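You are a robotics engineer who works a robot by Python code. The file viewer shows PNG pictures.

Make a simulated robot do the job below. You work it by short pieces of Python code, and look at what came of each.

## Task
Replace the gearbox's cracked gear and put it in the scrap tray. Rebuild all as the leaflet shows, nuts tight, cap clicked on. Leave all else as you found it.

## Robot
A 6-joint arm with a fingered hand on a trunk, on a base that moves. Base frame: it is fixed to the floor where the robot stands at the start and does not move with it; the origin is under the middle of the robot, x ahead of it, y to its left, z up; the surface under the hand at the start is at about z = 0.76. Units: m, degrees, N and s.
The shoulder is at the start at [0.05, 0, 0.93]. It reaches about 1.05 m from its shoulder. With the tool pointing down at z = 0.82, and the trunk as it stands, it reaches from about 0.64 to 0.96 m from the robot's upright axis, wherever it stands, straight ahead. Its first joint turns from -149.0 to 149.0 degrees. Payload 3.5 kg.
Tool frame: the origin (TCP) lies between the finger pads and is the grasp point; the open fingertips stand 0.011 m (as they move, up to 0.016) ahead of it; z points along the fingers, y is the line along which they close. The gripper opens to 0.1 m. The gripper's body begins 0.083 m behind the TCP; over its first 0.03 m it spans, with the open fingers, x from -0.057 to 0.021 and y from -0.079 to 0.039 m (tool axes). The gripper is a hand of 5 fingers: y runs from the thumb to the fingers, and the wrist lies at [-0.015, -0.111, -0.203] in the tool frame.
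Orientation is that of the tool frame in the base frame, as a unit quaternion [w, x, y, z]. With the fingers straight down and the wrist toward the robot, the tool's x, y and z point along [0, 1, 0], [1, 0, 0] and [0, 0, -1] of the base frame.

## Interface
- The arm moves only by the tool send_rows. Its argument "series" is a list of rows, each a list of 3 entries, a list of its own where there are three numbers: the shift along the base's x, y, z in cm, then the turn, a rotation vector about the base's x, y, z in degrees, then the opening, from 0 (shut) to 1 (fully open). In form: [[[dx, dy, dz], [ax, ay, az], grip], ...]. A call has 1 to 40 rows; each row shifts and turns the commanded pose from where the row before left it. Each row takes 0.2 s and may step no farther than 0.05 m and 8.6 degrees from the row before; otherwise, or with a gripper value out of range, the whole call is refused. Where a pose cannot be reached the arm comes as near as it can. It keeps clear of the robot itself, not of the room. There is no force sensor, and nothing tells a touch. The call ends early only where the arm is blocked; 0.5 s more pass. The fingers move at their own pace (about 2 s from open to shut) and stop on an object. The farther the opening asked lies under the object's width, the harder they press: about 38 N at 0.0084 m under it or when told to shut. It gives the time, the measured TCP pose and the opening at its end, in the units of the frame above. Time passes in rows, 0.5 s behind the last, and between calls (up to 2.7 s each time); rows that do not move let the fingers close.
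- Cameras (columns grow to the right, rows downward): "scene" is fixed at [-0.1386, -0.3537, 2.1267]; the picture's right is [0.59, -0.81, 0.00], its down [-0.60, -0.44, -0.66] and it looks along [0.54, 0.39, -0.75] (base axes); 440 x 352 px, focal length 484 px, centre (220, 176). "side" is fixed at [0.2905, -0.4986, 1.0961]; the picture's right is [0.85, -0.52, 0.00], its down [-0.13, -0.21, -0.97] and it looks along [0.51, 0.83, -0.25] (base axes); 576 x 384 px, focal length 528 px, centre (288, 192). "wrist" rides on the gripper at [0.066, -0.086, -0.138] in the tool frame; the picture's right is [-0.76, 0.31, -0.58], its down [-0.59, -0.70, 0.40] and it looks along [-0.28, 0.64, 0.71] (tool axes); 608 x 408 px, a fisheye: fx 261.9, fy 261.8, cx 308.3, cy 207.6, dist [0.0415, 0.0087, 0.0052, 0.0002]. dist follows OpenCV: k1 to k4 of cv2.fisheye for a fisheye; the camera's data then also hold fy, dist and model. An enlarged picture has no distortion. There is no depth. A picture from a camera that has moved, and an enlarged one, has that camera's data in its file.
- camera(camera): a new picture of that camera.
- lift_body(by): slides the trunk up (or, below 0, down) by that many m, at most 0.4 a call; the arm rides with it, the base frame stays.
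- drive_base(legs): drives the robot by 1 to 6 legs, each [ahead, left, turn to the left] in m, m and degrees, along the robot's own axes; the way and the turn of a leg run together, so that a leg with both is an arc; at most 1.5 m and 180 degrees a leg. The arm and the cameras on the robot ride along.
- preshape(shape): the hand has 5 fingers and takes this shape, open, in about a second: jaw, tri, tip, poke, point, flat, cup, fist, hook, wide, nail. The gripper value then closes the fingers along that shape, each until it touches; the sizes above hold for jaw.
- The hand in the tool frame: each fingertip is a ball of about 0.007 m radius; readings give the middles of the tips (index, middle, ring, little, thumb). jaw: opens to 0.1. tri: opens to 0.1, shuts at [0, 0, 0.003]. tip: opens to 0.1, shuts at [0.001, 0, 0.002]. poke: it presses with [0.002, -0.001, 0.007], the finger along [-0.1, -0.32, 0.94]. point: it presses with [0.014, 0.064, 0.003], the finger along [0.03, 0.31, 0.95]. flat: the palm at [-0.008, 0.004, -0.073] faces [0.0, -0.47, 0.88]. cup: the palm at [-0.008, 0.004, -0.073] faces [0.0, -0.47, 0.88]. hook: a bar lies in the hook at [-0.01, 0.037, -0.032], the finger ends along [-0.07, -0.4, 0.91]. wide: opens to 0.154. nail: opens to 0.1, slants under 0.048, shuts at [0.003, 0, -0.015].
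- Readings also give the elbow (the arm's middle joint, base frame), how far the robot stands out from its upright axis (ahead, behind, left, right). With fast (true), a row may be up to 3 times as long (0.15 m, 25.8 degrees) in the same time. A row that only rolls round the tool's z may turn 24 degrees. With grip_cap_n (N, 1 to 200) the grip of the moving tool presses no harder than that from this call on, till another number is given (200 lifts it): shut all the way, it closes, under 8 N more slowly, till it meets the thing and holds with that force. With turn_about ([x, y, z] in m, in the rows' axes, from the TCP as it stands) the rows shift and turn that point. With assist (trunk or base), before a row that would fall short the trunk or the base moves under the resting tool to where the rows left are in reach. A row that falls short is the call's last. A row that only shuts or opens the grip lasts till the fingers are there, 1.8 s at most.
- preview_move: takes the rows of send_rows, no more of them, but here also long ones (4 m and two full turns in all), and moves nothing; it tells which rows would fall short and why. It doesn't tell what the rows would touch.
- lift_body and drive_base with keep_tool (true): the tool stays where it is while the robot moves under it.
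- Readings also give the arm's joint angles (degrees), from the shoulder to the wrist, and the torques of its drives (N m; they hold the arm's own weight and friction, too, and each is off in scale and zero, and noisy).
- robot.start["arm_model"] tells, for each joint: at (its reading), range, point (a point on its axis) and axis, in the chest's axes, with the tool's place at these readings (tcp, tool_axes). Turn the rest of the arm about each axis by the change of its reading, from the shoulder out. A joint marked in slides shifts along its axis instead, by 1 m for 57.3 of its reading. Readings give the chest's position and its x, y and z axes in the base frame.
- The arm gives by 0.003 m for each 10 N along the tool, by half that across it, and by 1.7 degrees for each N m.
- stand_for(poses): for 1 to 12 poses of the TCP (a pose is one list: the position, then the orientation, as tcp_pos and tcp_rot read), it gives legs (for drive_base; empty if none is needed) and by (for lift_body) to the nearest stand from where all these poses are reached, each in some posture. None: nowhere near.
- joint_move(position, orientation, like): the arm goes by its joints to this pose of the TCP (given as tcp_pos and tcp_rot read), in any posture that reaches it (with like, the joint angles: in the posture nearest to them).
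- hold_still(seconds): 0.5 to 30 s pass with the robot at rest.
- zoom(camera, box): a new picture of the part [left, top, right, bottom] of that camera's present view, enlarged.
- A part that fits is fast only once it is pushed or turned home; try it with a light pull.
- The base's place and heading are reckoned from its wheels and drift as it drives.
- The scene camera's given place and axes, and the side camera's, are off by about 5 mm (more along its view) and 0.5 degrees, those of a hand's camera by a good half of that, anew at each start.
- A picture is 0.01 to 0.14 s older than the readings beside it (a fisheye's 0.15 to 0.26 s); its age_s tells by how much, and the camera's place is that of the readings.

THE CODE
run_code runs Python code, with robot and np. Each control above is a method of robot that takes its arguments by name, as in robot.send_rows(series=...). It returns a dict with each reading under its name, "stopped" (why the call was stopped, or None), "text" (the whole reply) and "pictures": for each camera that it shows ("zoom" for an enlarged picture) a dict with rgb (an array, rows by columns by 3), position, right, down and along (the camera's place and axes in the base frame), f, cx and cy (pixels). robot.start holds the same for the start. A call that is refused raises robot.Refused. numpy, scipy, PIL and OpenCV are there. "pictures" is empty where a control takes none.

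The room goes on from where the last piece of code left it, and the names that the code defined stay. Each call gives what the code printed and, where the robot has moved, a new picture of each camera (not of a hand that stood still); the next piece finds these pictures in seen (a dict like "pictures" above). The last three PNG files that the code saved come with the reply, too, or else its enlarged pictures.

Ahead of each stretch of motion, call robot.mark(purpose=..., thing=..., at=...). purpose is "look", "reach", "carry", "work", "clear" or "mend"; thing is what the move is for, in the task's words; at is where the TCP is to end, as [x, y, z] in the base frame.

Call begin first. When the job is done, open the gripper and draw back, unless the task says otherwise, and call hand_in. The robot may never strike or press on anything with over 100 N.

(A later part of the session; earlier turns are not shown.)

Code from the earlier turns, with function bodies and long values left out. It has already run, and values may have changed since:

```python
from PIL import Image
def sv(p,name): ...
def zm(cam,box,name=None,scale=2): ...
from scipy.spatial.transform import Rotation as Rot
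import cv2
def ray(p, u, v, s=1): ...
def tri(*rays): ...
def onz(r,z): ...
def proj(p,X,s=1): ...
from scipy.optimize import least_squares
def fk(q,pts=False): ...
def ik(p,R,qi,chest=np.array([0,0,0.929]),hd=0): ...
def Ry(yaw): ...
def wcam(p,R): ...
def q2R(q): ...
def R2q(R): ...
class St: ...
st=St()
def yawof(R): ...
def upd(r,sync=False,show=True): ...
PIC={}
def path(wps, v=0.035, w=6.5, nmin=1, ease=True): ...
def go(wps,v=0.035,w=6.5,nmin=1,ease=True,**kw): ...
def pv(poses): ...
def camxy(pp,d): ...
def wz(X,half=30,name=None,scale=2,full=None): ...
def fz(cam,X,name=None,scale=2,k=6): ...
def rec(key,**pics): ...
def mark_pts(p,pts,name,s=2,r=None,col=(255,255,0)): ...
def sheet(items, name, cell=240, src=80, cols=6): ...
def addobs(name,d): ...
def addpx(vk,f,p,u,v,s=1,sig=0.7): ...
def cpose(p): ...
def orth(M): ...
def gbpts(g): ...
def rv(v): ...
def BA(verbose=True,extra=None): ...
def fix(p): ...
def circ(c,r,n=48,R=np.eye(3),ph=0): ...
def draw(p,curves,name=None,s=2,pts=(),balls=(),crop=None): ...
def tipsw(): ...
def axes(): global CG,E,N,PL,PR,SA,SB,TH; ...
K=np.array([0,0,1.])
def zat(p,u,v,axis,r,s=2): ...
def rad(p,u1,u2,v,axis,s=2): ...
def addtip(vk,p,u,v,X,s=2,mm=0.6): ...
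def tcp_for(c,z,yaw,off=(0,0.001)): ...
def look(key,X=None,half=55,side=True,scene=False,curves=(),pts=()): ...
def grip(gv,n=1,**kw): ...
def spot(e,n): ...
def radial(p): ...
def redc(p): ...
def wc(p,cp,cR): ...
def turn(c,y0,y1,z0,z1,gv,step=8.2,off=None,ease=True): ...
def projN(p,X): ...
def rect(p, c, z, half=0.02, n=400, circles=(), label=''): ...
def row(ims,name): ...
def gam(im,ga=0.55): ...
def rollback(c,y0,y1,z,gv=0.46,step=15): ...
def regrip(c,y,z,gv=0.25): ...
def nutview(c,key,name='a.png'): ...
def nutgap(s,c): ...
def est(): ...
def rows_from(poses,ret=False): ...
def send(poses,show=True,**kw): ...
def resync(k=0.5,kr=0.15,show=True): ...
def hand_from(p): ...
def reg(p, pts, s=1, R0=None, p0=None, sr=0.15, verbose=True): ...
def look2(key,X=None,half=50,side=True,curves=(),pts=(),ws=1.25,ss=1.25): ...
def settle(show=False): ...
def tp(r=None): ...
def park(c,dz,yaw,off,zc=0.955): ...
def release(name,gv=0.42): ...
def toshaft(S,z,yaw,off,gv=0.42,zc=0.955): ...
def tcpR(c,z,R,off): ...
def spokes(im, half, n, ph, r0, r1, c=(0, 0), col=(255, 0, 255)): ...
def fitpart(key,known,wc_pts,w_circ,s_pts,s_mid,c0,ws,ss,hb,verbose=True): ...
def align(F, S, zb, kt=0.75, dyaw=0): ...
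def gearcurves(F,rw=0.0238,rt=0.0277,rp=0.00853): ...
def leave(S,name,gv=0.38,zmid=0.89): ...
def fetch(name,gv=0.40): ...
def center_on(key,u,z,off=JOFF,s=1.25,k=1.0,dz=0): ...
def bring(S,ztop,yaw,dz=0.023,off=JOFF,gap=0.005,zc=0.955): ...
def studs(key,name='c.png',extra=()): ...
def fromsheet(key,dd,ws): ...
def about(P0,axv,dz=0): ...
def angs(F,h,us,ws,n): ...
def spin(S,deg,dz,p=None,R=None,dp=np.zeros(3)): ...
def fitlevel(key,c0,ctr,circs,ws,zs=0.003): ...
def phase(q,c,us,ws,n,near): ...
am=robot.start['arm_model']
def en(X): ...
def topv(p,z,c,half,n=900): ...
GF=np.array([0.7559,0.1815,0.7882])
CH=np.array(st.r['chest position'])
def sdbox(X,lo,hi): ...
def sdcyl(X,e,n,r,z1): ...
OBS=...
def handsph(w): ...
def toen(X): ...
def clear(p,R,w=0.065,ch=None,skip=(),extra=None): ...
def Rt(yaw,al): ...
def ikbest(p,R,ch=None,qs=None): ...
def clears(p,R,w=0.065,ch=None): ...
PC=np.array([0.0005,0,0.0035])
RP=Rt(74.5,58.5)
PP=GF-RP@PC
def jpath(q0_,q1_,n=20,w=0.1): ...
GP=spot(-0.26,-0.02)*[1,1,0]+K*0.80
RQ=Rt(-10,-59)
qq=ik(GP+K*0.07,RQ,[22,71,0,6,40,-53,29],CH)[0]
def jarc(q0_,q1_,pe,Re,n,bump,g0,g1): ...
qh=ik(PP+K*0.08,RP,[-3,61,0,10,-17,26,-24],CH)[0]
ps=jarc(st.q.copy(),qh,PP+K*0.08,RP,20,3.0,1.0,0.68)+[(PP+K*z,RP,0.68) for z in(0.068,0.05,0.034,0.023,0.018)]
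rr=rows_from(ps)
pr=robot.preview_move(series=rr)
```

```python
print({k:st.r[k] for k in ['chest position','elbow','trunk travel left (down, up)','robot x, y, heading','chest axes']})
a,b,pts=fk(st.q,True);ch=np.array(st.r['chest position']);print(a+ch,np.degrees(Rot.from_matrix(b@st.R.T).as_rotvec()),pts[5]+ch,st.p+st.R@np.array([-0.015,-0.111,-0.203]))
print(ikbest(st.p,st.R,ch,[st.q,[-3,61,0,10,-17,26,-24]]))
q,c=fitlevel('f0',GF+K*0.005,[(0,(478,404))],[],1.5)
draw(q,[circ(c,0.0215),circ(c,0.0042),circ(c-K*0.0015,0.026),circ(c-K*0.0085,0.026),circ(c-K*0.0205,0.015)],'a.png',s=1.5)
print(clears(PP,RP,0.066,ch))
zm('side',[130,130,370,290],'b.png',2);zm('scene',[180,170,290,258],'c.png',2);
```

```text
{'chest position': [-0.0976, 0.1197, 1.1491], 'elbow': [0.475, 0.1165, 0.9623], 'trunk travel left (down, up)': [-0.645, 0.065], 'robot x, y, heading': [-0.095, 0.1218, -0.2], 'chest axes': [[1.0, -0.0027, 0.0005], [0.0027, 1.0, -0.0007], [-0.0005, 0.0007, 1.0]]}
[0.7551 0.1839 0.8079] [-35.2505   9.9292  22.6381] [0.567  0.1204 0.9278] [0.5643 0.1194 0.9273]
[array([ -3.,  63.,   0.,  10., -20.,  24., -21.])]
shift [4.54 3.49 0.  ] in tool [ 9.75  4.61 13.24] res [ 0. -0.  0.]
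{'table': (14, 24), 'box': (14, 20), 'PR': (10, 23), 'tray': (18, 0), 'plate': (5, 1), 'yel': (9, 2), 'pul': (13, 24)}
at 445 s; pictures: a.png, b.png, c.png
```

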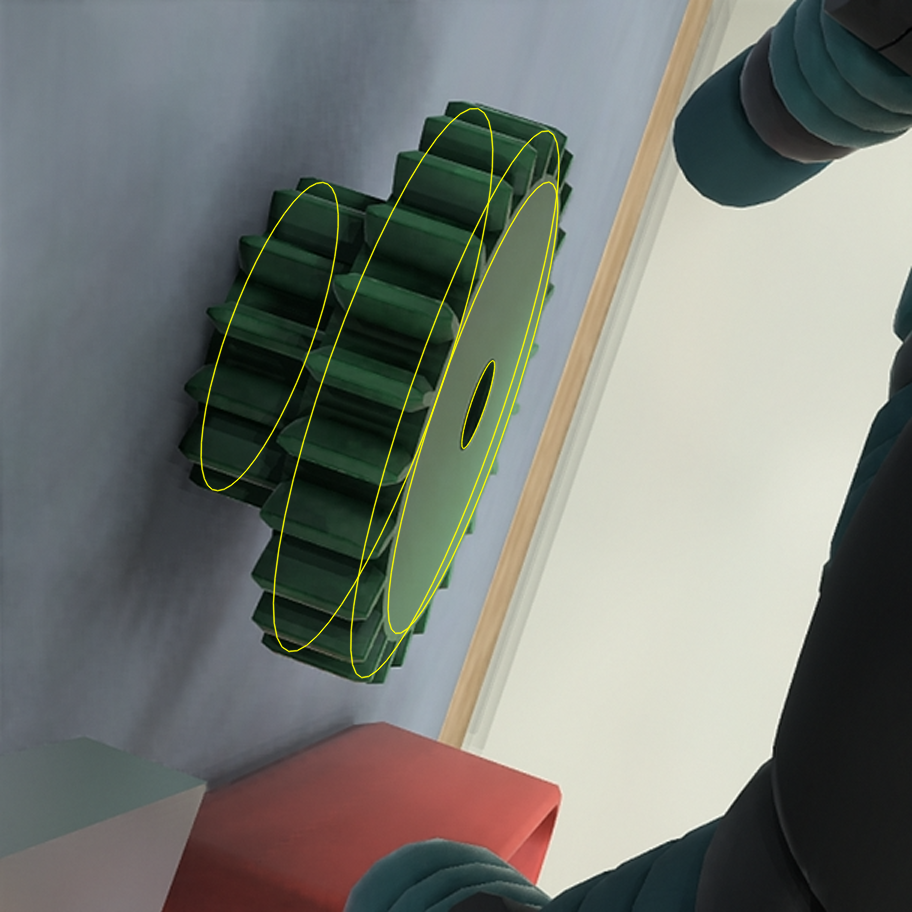

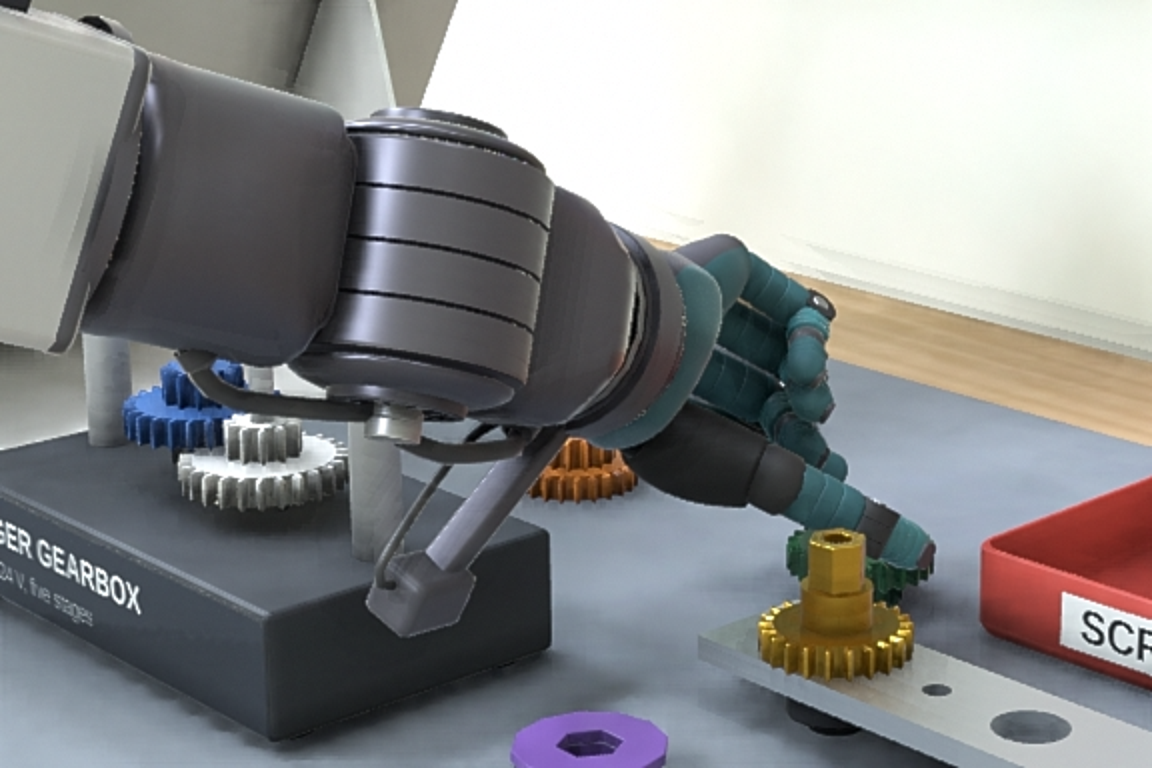

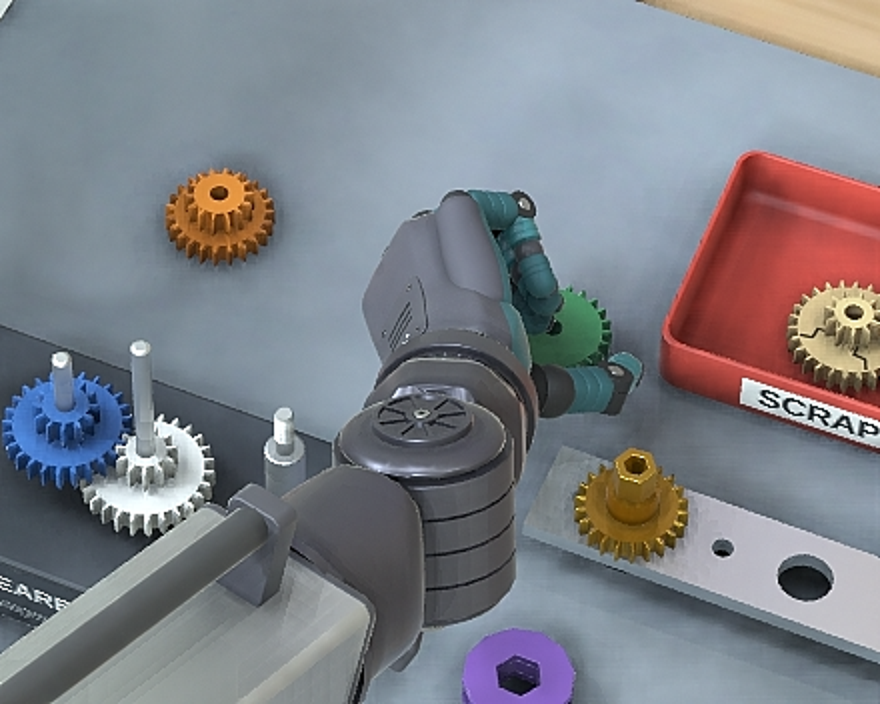

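```python
_P=np.array(am['point']);_AX=np.array(am['axis']);_q0=np.array(am['at']);_T0=np.array(am['tcp']);_R0=orth(np.array(am['tool_axes']).T);_SL=am['slides'];_RG=np.array(am['range']);_idx=[0,1,3,4,5,6]
def fk(q,pts=False):
    R=np.eye(3);t=np.zeros(3);out=[]
    for i in range(7):
        out.append(R@_P[i]+t);d=q[i]-_q0[i]
        if i==2: continue
        if _SL[i]: t=t+R@_AX[i]*d/57.3
        else:
            Ri=Rot.from_rotvec(_AX[i]/np.linalg.norm(_AX[i])*np.radians(d)).as_matrix();t=t+R@(_P[i]-Ri@_P[i]);R=R@Ri
    return (R@_T0+t,R@_R0,out) if pts else (R@_T0+t,R@_R0)
def ik(p,R,qi,chest,hd=0):
    Rh=Rot.from_euler('z',hd,degrees=True).as_matrix();pc=Rh.T@(np.array(p)-chest);Rc=Rh.T@R
    def f(x):
        q=np.zeros(7);q[_idx]=x;a,b=fk(q);return np.r_[(a-pc)*10,Rot.from_matrix(b@Rc.T).as_rotvec()]
    s=least_squares(f,np.clip(np.array(qi,float)[_idx],_RG[_idx,0]+1e-3,_RG[_idx,1]-1e-3),bounds=(_RG[_idx,0],_RG[_idx,1]))
    q=np.zeros(7);q[_idx]=s.x;return q,np.linalg.norm(s.fun)
a,b=fk(st.q);print(a+CH,np.degrees(Rot.from_matrix(b@st.R.T).as_rotvec()))
print(ik(PP,RP,st.q,CH))
def d2curve(u,U):
    A,B=U[:-1],U[1:];v=B-A;t=np.clip(((u-A)*v).sum(1)/(v*v).sum(1),0,1);return np.linalg.norm(A+t[:,None]*v-u,axis=1).min()
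def fitimg(q,c0,a0,ctr,circs,ws,free_tilt=False,ps=0.004):
    # points on circles (h along -a from c, radius), measured in the picture
    e1=np.cross(a0,[0.3,0.5,0.8]);e1/=np.linalg.norm(e1);e2=np.cross(a0,e1)
    def un(x):
        a=a0+(e1*x[3]+e2*x[4] if free_tilt else 0);a=a/np.linalg.norm(a);return c0+x[:3],a
    def f(x):
        c,a=un(x);r=[];u1=np.cross(a,e2);u1/=np.linalg.norm(u1);M=np.c_[u1,np.cross(a,u1),a]
        for h,u in ctr: r+=list((proj(q,c-a*h,ws)-u)/ws)
        for h,rr,us in circs:
            U=np.array([proj(q,X,ws) for X in circ(c-a*h,rr,n=72,R=M)])
            r+=[d2curve(np.array(u,float),U)/ws for u in us]
        return np.r_[r,x[:3]/ps,x[3:]/0.3]
    so=least_squares(f,np.zeros(5)+1e-5,x_scale=[1e-3]*3+[0.02]*2,diff_step=None);c,a=un(so.x);print('shift',(so.x[:3]*1000).round(2),'axis',a.round(3),'res',so.fun[:-5].round(1));return c,a
c,a=fitimg(q,GF+K*0.005,K,[(0,(478,404))],[(0,0.0215,[(547,177),(392,641),(457,322),(430,398),(410,470),(393,560),(485,255),(515,205),(552,260),(527,370),(497,460),(452,560)])],1.5)
draw(q,[circ(c,0.0215),circ(c,0.0042),circ(c-K*0.0015,0.0265),circ(c-K*0.0085,0.0265),circ(c-K*0.021,0.0155)],'a.png',s=1.5)
print(est()[0]-st.p)
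```

```text
[0.7549 0.184  0.8079] [-0.1548  0.2632  0.2195]
(array([   0.0298,   68.6147,    0.    ,   10.1435,   77.2098,  -24.0967,
       -157.3112]), np.float64(2.1573126161617308e-10))
shift [-1.96  1.81  0.94] axis [0. 0. 1.] res [-0.9 -0.1  2.2  0.4  2.6  1.9  0.3  2.8  3.3  1.5  0.4  2.4  2.6  0.8]
[ 0.0003 -0.0019  0.0016]
at 445 s; pictures: a.png
```

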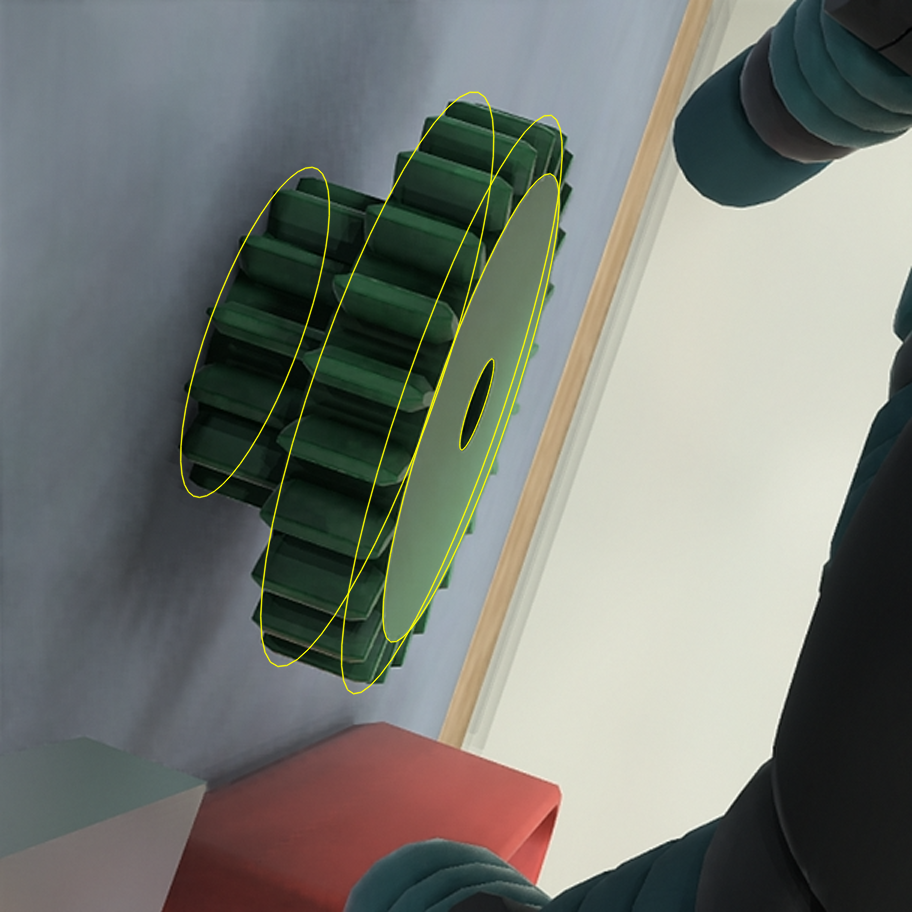

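```python
PP2=PP+np.array([-0.0006,0.002,0.0007])
robot.mark(purpose='mend',thing='green gear',at=list(PP2))
r=send([(PP2+K*0.013,RP,0.66),(PP2+K*0.007,RP,0.64),(PP2+K*0.002,RP,0.61),(PP2,RP,0.60)],show=False);settle(True);print(tp())
look2('f1',GF,half=55,ws=1.5,ss=1.5)
t=np.array(st.r['fingertips']);B_=[st.p+st.R@t[0],st.p+st.R@t[4]];cc=st.p+st.R@PC
q=fix(wc(PIC['f1']['w'],st.p,st.R))
draw(q,[circ(cc+K*0.005,0.0215),circ(cc+K*0.005,0.0042),circ(cc,0.026),np.array(B_)],'a.png',s=1.5,balls=B_)
draw(PIC['f1']['s'],[circ(GF,0.026)],'b.png',s=1.5,balls=B_)
s2=fz('scene',GF);draw(s2,[circ(GF+K*0.005,0.0215)],'c.png',s=2,balls=B_);
```

```text
t 446.2 stopped None tcp [0.7525 0.1826 0.7932] yaw 74.5 z [ 0.8228 -0.2268 -0.521 ] w 0.058 | err mm [-0.1 -1.6  2.1] rot [ 0.1  -0.13  0.01] 
   tq [0.79, 15.29, 1.25, -10.52, 0.49, -0.05, 0.02] q [-0.2, 68.7, 0.0, 10.1, 77.6, -24.1, -157.6]
w 58.0 idx [-0.6 36.4  3.7] mid [ -9.2 -12.2 -31.8] th [ -0.8 -37.2   2.8]
at 446 s; pictures: scene, wrist, side, a.png, b.png, c.png
```

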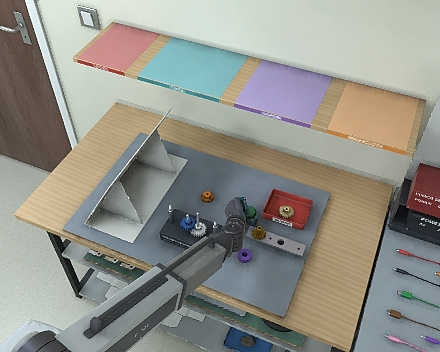

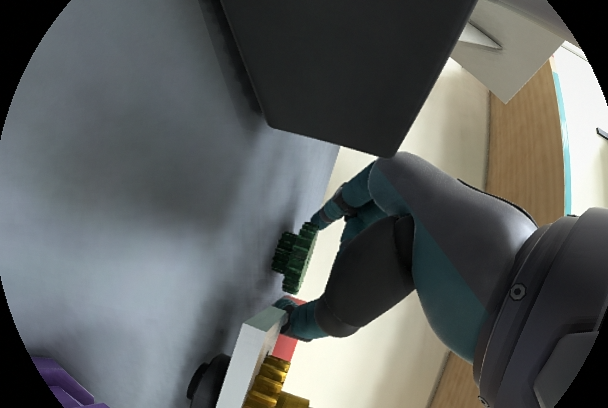

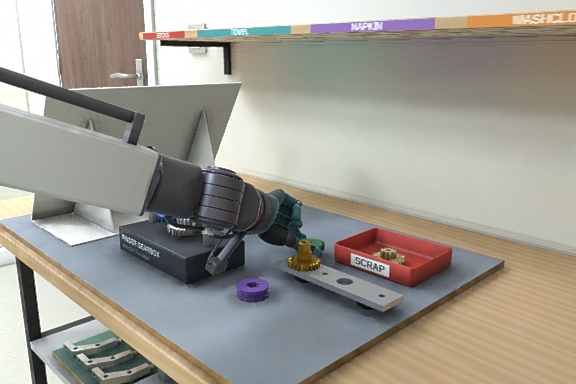

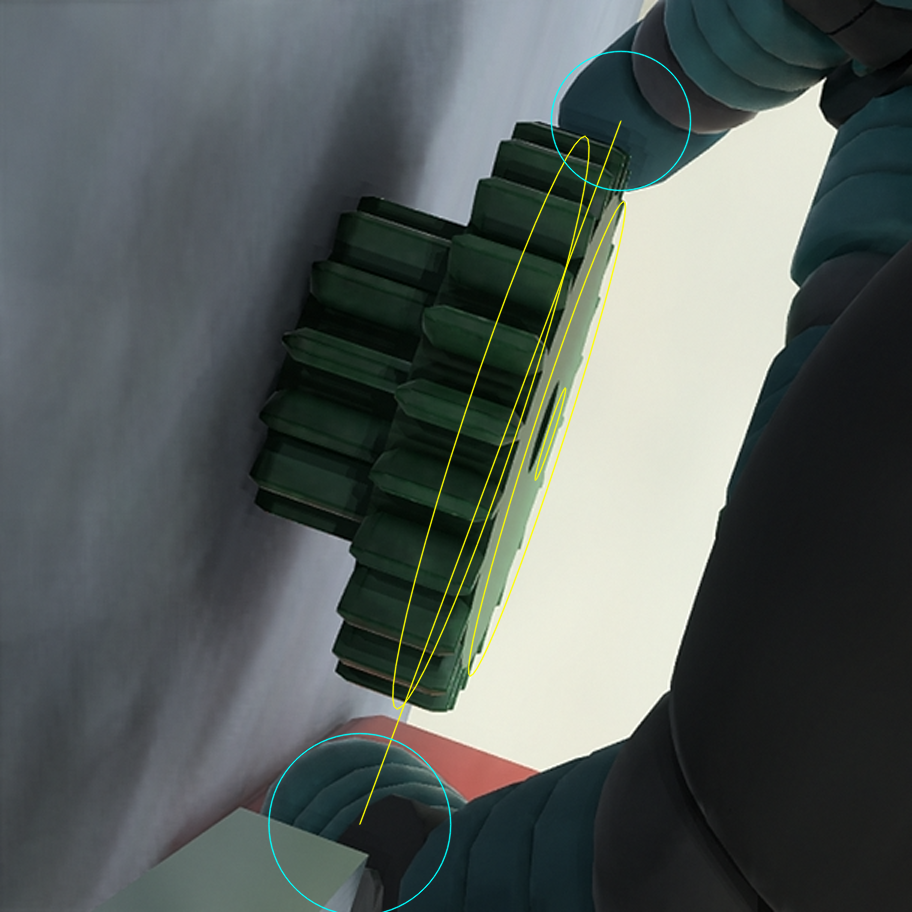

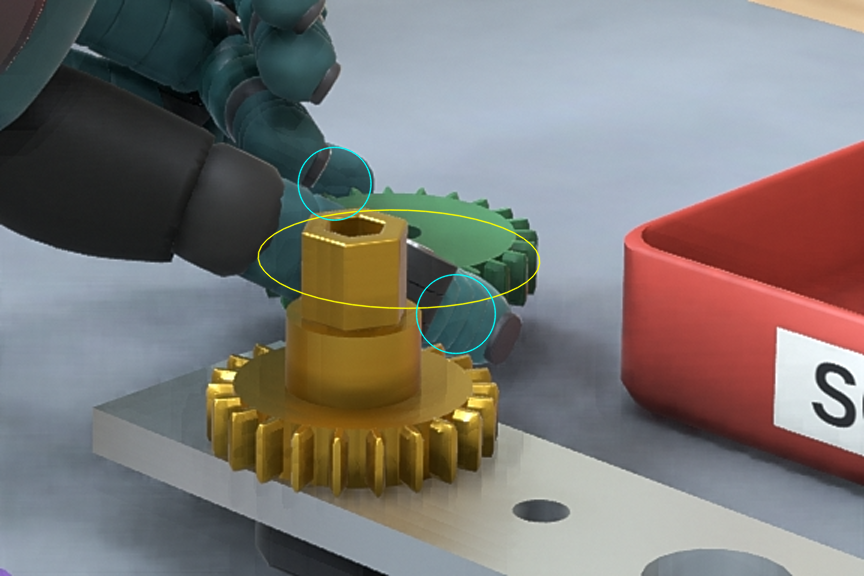

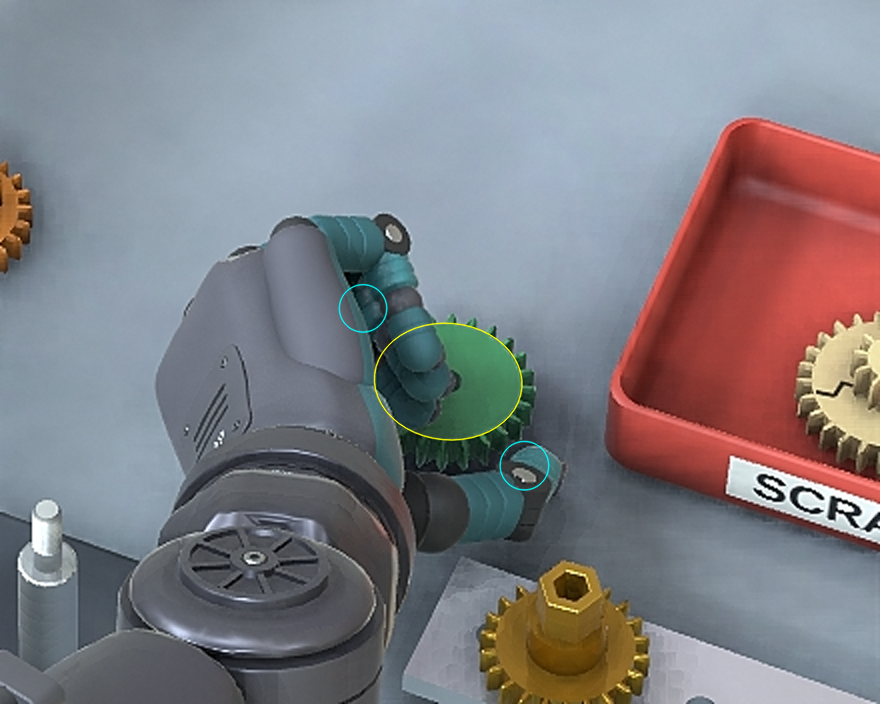

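```python
PP3=PP2-K*0.0012+np.array([0.0001,0.0004,0])
r=send([(PP3,RP,0.56),(PP3,RP,0.50),(PP3,RP,0.46),(PP3,RP,0.43)],show=False,grip_cap_n=14);settle(True);print(tp())
look2('f2',GF,half=55,ws=1.5,ss=1.5)
t=np.array(st.r['fingertips']);B_=[st.p+st.R@t[0],st.p+st.R@t[4]];cc=st.p+st.R@PC
q=fix(wc(PIC['f2']['w'],st.p,st.R))
draw(q,[circ(cc+K*0.005,0.0215),circ(cc+K*0.005,0.0042),circ(cc,0.026),np.array(B_)],'a.png',s=1.5,balls=B_)
draw(PIC['f2']['s'],[circ(GF,0.026)],'b.png',s=1.5,balls=B_)
# plan of the turn-over
for yaw in(-30,-10,10):
    RQ=Rt(yaw,-59);print(yaw,[x.astype(int).tolist() for x in ikbest(GP+K*0.05,RQ,CH,[st.q,[22,71,0,6,40,-53,29],[22,71,0,6,-140,53,-150]])])
```

```text
t 448.4 stopped None tcp [0.7527 0.1827 0.7913] yaw 74.5 z [ 0.8228 -0.2268 -0.521 ] w 0.0421 | err mm [-0.  -1.9  1.4] rot [ 0.1  -0.13  0.01] 
   tq [0.92, 15.62, 1.17, -10.7, 0.5, -0.06, 0.04] q [-0.2, 68.6, 0.0, 10.1, 77.9, -24.1, -157.9]
w 42.1 idx [ 0.3 28.6  4.2] mid [ -8.7 -16.  -48.2] th [ -0.3 -32.4   3.1]
-30 [[24, 68, 0, 4, 78, -39, -26]]
-10 [[27, 70, 0, 7, 73, -61, -30]]
10 [[28, 72, 0, 11, 68, -80, -35]]
at 448 s; pictures: scene, wrist, side, a.png, b.png
```

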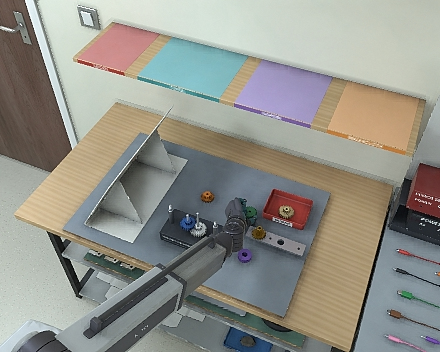

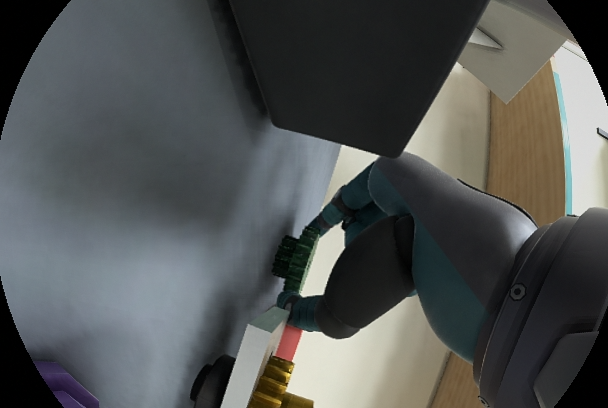

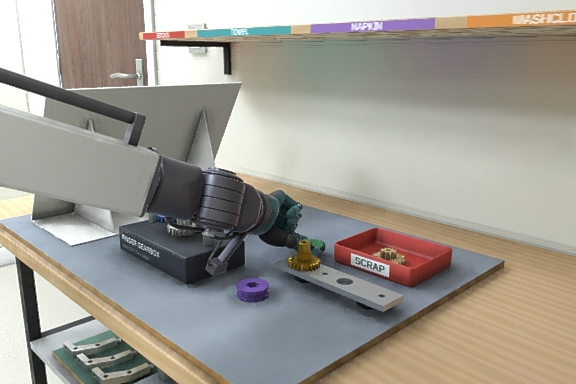

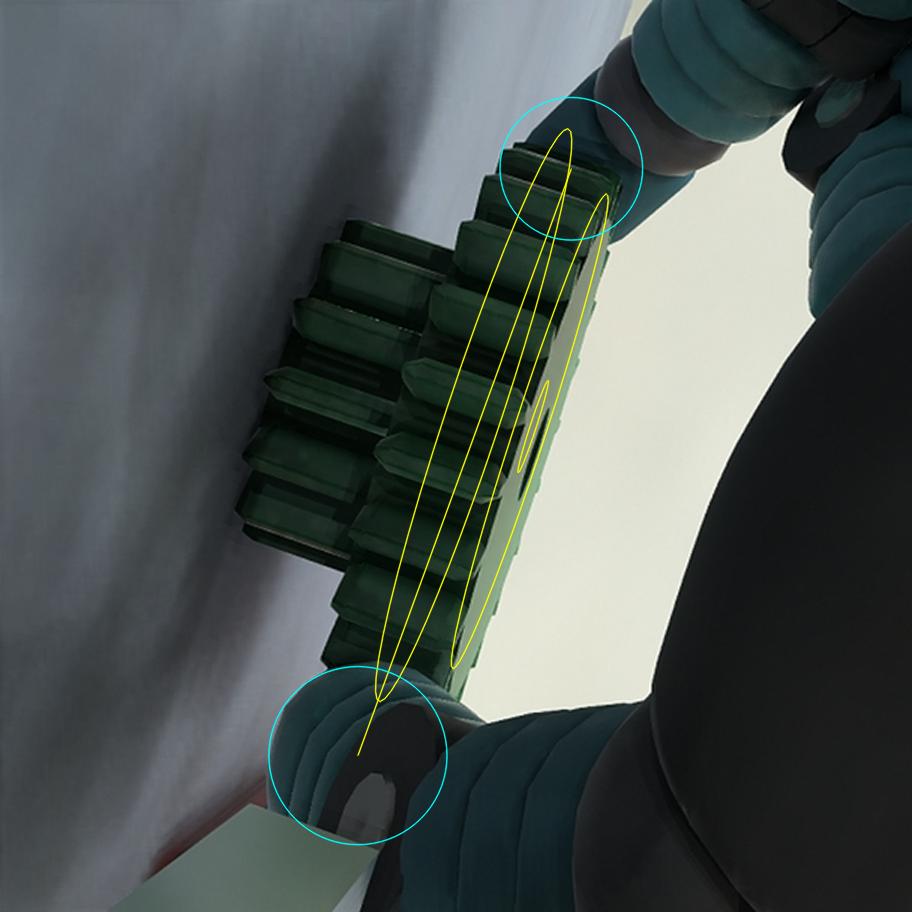

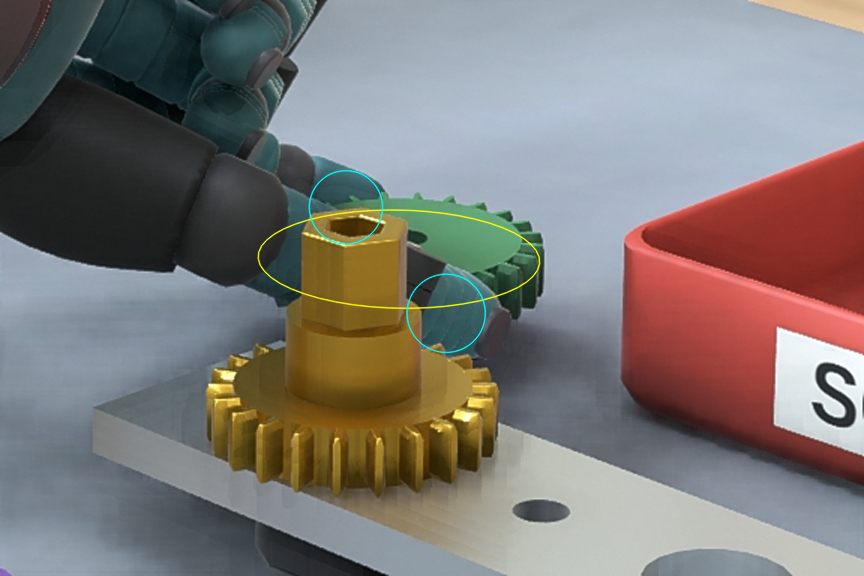

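```python
robot.mark(purpose='mend',thing='green gear',at=list(GP))
r=send([(PP3+K*z,RP,0.43) for z in(0.003,0.009,0.017,0.024)],show=False);settle(True);print(tp())
look2('f3',GF+K*0.024,half=55,ws=1.5,ss=1.5)
t=np.array(st.r['fingertips']);B_=[st.p+st.R@t[0],st.p+st.R@t[4]];cc=st.p+st.R@PC
q=fix(wc(PIC['f3']['w'],st.p,st.R))
draw(q,[circ(cc+K*0.005,0.0215),circ(cc+K*0.005,0.0042),circ(cc,0.026),np.array(B_)],'a.png',s=1.5,balls=B_)
draw(PIC['f3']['s'],[circ(GF+K*0.024,0.026)],'b.png',s=1.5,balls=B_);
```

```text
t 450.2 stopped None tcp [0.7538 0.1835 0.8148] yaw 74.5 z [ 0.8228 -0.2268 -0.521 ] w 0.0428 | err mm [ 1.1 -1.1  0.9] rot [ 0.1  -0.13  0.01] 
   tq [0.91, 15.42, 0.96, -9.53, 0.54, 0.07, 0.02] q [-0.3, 70.6, 0.0, 9.7, 73.6, -24.5, -153.1]
w 42.8 idx [-0.3 28.5  3.6] mid [ -8.  -16.2 -45.7] th [ -0.3 -32.4   3.1]
at 450 s; pictures: scene, wrist, side, a.png, b.png
```

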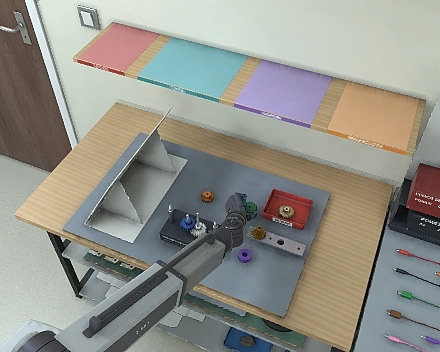

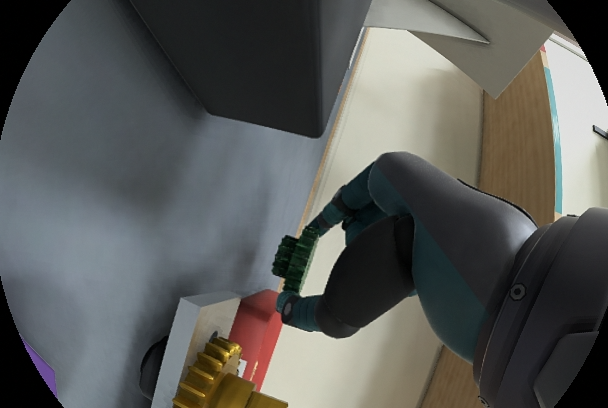

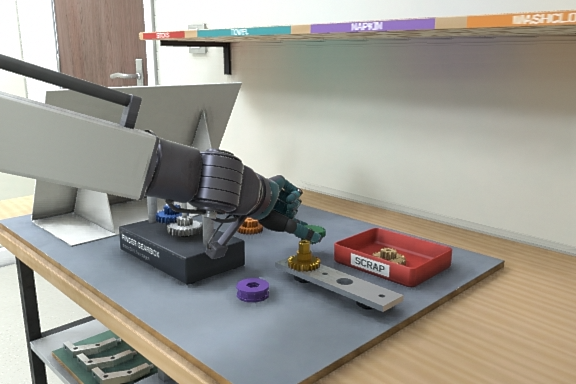

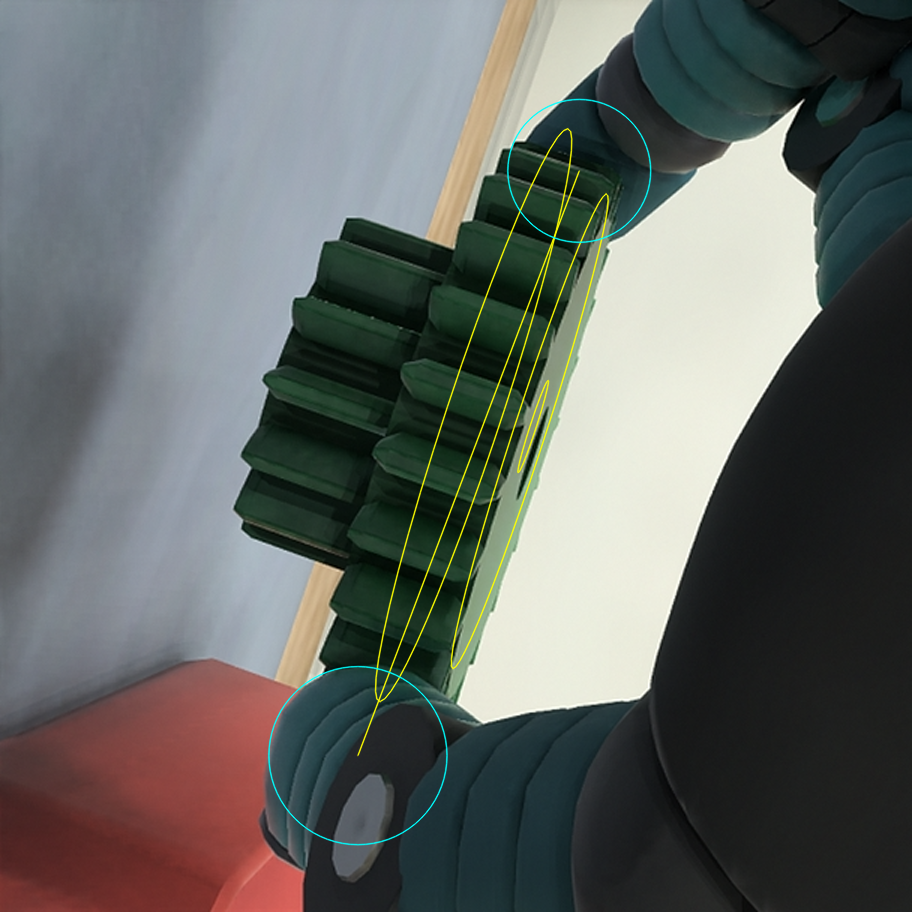

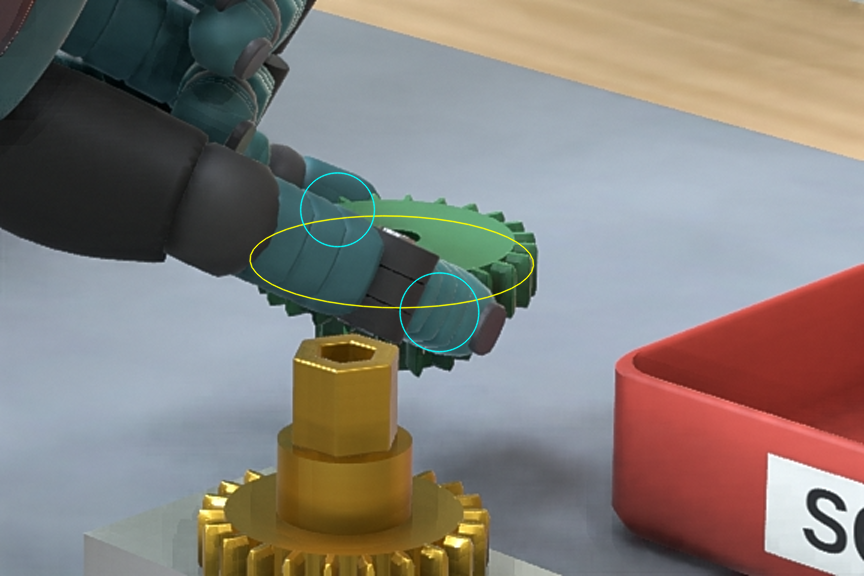

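```python
Xk=st.p+st.R@np.array([-0.045,0.02,-0.06])
s1=fz('side',Xk);s2=fz('scene',Xk);rec('kn',s=s1,sc=s2)
S_=handsph(0.047);Xs=st.p+S_[:,:3]@st.R.T
def dsph(p,name):
    im=draw(p,[],s=2);p=fix(p)
    for i in(11,13,14,15,16,17,19):
        u=proj(p,Xs[i],2);rr=p['f']*2*S_[i,3]/((Xs[i]-p['position'])@p['along']);cv2.circle(im,(int(u[0]),int(u[1])),int(rr),(255,255,0),1,cv2.LINE_AA);cv2.putText(im,str(i),(int(u[0]),int(u[1])),0,0.5,(255,255,0),1)
    Image.fromarray(gam(im,0.8)).save(name)
dsph(s1,'a.png');dsph(s2,'b.png');print(np.array(st.r['fingertips'])*1000)
```

```text
[[ -0.3  28.5   3.6]
 [ -8.  -16.2 -45.7]
 [-23.3 -18.3 -53. ]
 [-32.6 -17.4 -60.9]
 [ -0.3 -32.4   3.1]]
at 450 s; pictures: a.png, b.png
```

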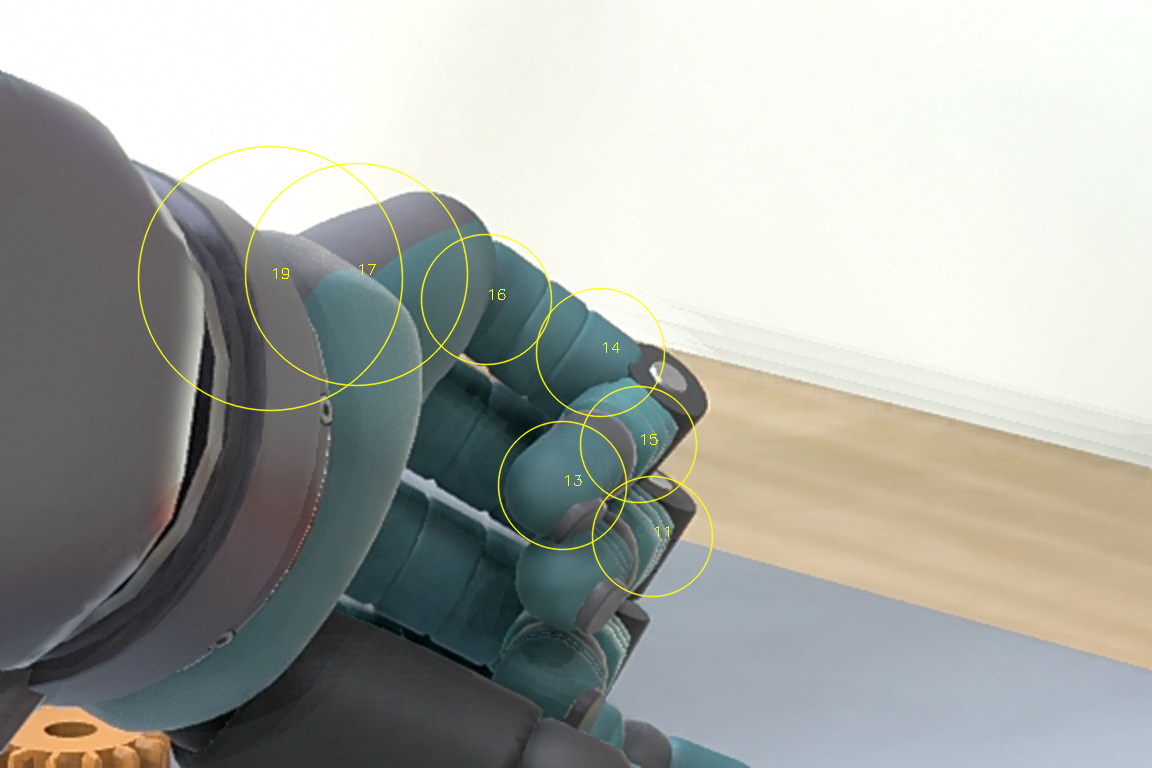

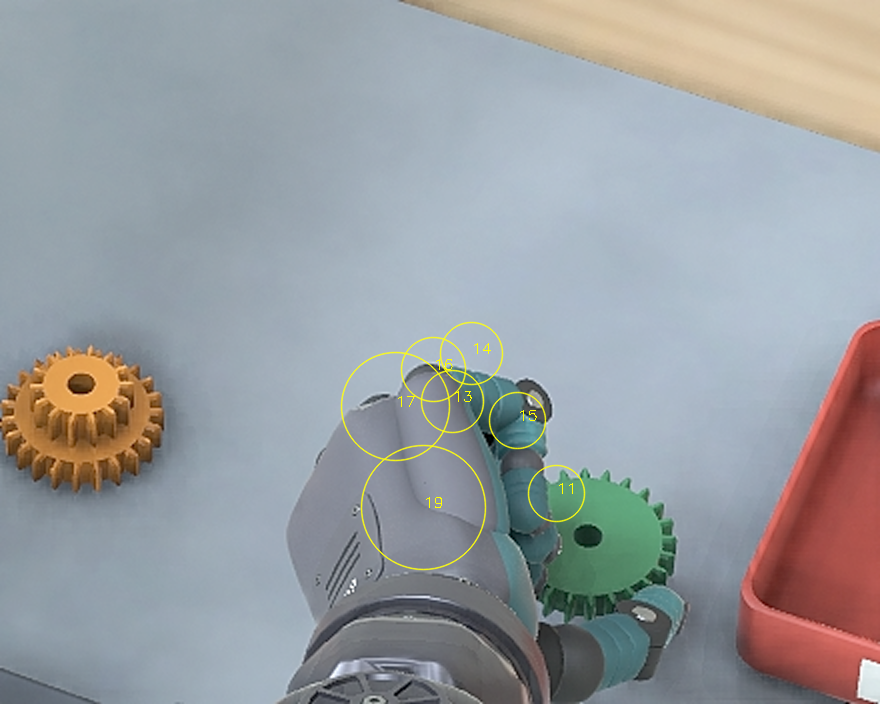

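```python
def tri2(r1,r2):
    A=np.zeros((3,3));b=np.zeros(3)
    for o,d_ in(r1,r2): d_=d_/np.linalg.norm(d_);M=np.eye(3)-np.outer(d_,d_);A+=M;b+=M@o
    return np.linalg.solve(A,b)
for u1,u2 in[((667,376),(534,400)),((445,215),(430,380))]:
    X=tri2(ray(fix(s1),*u1,2),ray(fix(s2),*u2,2));t_=st.R.T@(X-st.p);print((t_*1000).round(1),[round((-t_[2]*np.cos(np.radians(al))+t_[0]*np.sin(np.radians(al)))*1000,1) for al in(55,58,61)])
_hs=handsph
def handsph(w):
    S=_hs(w);S[14]=(-0.043,0.012,-0.039,0.008);S[13]=(-0.028,0.016,-0.034,0.008);S[16]=(-0.046,0.02,-0.06,0.009);return S
GP=spot(-0.26,-0.02)*[1,1,0]+K*0.7985;RQ=Rt(-15,-58)
P1=PP3+K*0.075;q1_=ik(P1,RP,st.q,CH)[0];qq=ik(GP+K*0.06,RQ,[27,70,0,7,73,-61,-30],CH)[0];print(q1_.round(),qq.round())
keep=(st.p.copy(),st.R.copy());st.p=P1
arc=jarc(q1_,qq,GP+K*0.06,RQ,22,2.5,0.43,0.43);st.p,st.R=keep
ps=[(PP3+K*z,RP,0.43) for z in(0.032,0.046,0.062)]+arc+[(GP+K*z,RQ,0.43) for z in(0.048,0.032,0.018,0.010)]
def gcl(p): Y=toen(p[None]);return min(f_(Y)[0] for f_ in OBS.values())-0.029
print([round(clear(p,R,0.047)[0]*1000) for p,R,g_ in ps]);print([round(gcl(p)*1000) for p,R,g_ in ps]);print([p.round(3).tolist() for p,R,g_ in ps[::3]])
rr=rows_from(ps);print(max(np.linalg.norm(x[0]) for x in rr),max(np.linalg.norm(x[1]) for x in rr));print(robot.preview_move(series=rr)['text'][:200])
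```

```text
[-52.1   4.6 -46. ] [np.float64(-16.3), np.float64(-19.8), np.float64(-23.3)]
[-55.2  14.7 -82.1] [np.float64(1.9), np.float64(-3.3), np.float64(-8.5)]
[  -0.   75.    0.    9.   64.  -26. -143.] [ 26.  71.   0.   6.  72. -55. -28.]
[11, 15, 23, 31, 36, 33, 27, 21, 13, 9, 8, 8, 9, 15, 24, 33, 34, 36, 40, 46, 54, 64, 69, 66, 64, 52, 36, 22, 14]
[21, 28, 38, 46, 44, 42, 38, 28, 20, 13, 7, 4, 4, 3, 3, 6, 12, 19, 28, 37, 47, 54, 57, 58, 58, 46, 30, 16, 8]
[[0.753, 0.185, 0.822], [0.751, 0.18, 0.865], [0.737, 0.151, 0.865], [0.719, 0.124, 0.865], [0.698, 0.098, 0.866], [0.674, 0.076, 0.864], [0.648, 0.054, 0.862], [0.622, 0.033, 0.859], [0.604, 0.017, 0.858], [0.604, 0.017, 0.816]]
1.6 6.940417854855715
every row is in reach
fingertips at the last pose, as now bent (base frame): [[0.633, 0.012, 0.808], [0.578, -0.022, 0.827], [0.571, -0.034, 0.818], [0.57, -0.046, 0.815], [0.574, 0.027, 0.808]]
at 450 s; pictures: scene, wrist, side
```

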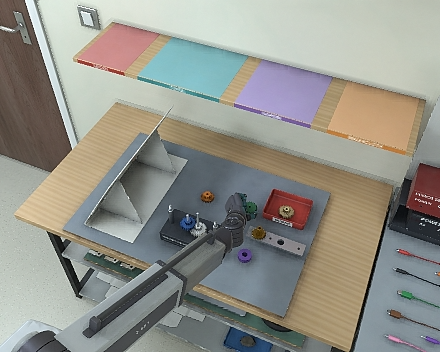

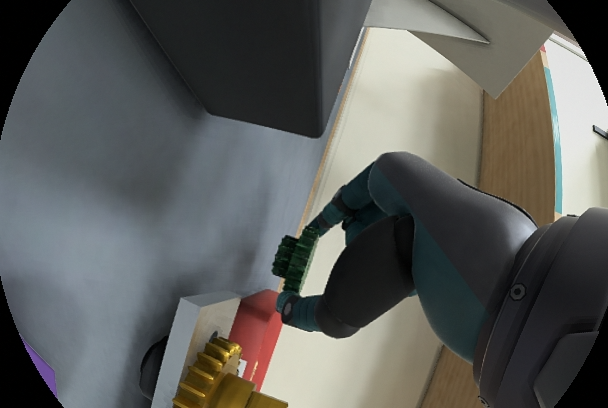

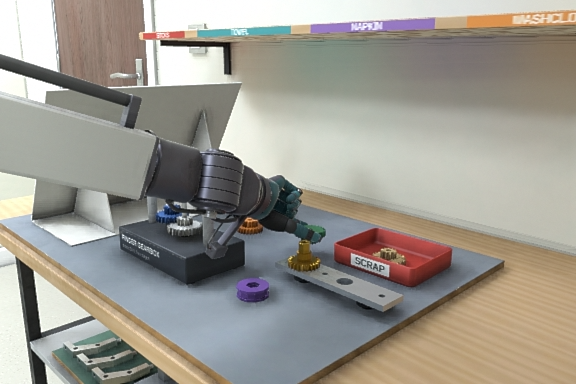

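```python
RQ=Rt(-15,-59);GP=spot(-0.26,-0.02)*[1,1,0]+K*0.798
P1=PP3+K*0.085;q1_=ik(P1,RP,st.q,CH)[0];qq=ik(GP+K*0.06,RQ,[27,70,0,7,73,-61,-30],CH)[0]
keep=(st.p.copy(),st.R.copy());st.p=P1
arc=jarc(q1_,qq,GP+K*0.06,RQ,22,3.8,0.43,0.43);st.p,st.R=keep
ps=[(PP3+K*z,RP,0.43) for z in(0.032,0.050,0.072)]+arc+[(GP+K*z,RQ,0.43) for z in(0.048,0.032,0.018,0.010)]
cm=min(min(clear(p,R,0.047)[0],gcl(p)) for p,R,g_ in ps[2:-2]);print(cm)
if cm>0.015:
    robot.mark(purpose='mend',thing='green gear',at=list(GP))
    r=send(ps);settle(True);print(tp())
    look2('f4',st.p,half=55,ws=1.5,ss=1.5)
    nt=RP.T@K;cc=st.p+st.R@(PC+[0,-0.002,0]);a=st.R@nt;M=rv(np.cross(K,a)/np.linalg.norm(np.cross(K,a))*np.arccos(a@K))
    cv=[circ(cc+a*0.005,0.0215,R=M),circ(cc+a*0.0035,0.026,R=M),circ(cc-a*0.017,0.0105,R=M)]
    print('face angle',np.degrees(np.arccos(-a@K)),'lowest',cv[1][:,2].min())
    draw(wc(PIC['f4']['w'],st.p,st.R),cv,'a.png',s=1.5);draw(PIC['f4']['s'],cv,'b.png',s=1.5)
```

```text
0.02171181507454466
t 456.5 stopped None tcp [0.6032 0.0153 0.8105] yaw -14.7 z [ 0.2175  0.8275 -0.5176] w 0.0452 | err mm [-0.5 -2.1  2.5] rot [-0.16  0.05  0.27] 
   tq [1.09, 14.19, 1.18, -11.7, 0.81, -0.47, 0.02] q [26.6, 66.1, 0.0, 7.5, 76.1, -54.9, -32.9]
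t 457.0 stopped None tcp [0.6032 0.0153 0.8107] yaw -14.7 z [ 0.2175  0.8262 -0.5197] w 0.0453 | err mm [-0.5 -2.1  2.7] rot [-0.3   0.07  0.26] 
   tq [1.17, 13.89, 1.09, -11.58, 0.89, -0.41, -0.02] q [26.6, 66.1, 0.0, 7.5, 76.0, -54.8, -32.9]
w 45.3 idx [ 0.3 28.3  4.1] mid [ -7.9 -15.9 -49.1] th [ -0.3 -32.6   3.4]
face angle 62.49678457912608 lowest 0.781976534500931
at 457 s; pictures: scene, wrist, side, a.png, b.png
```

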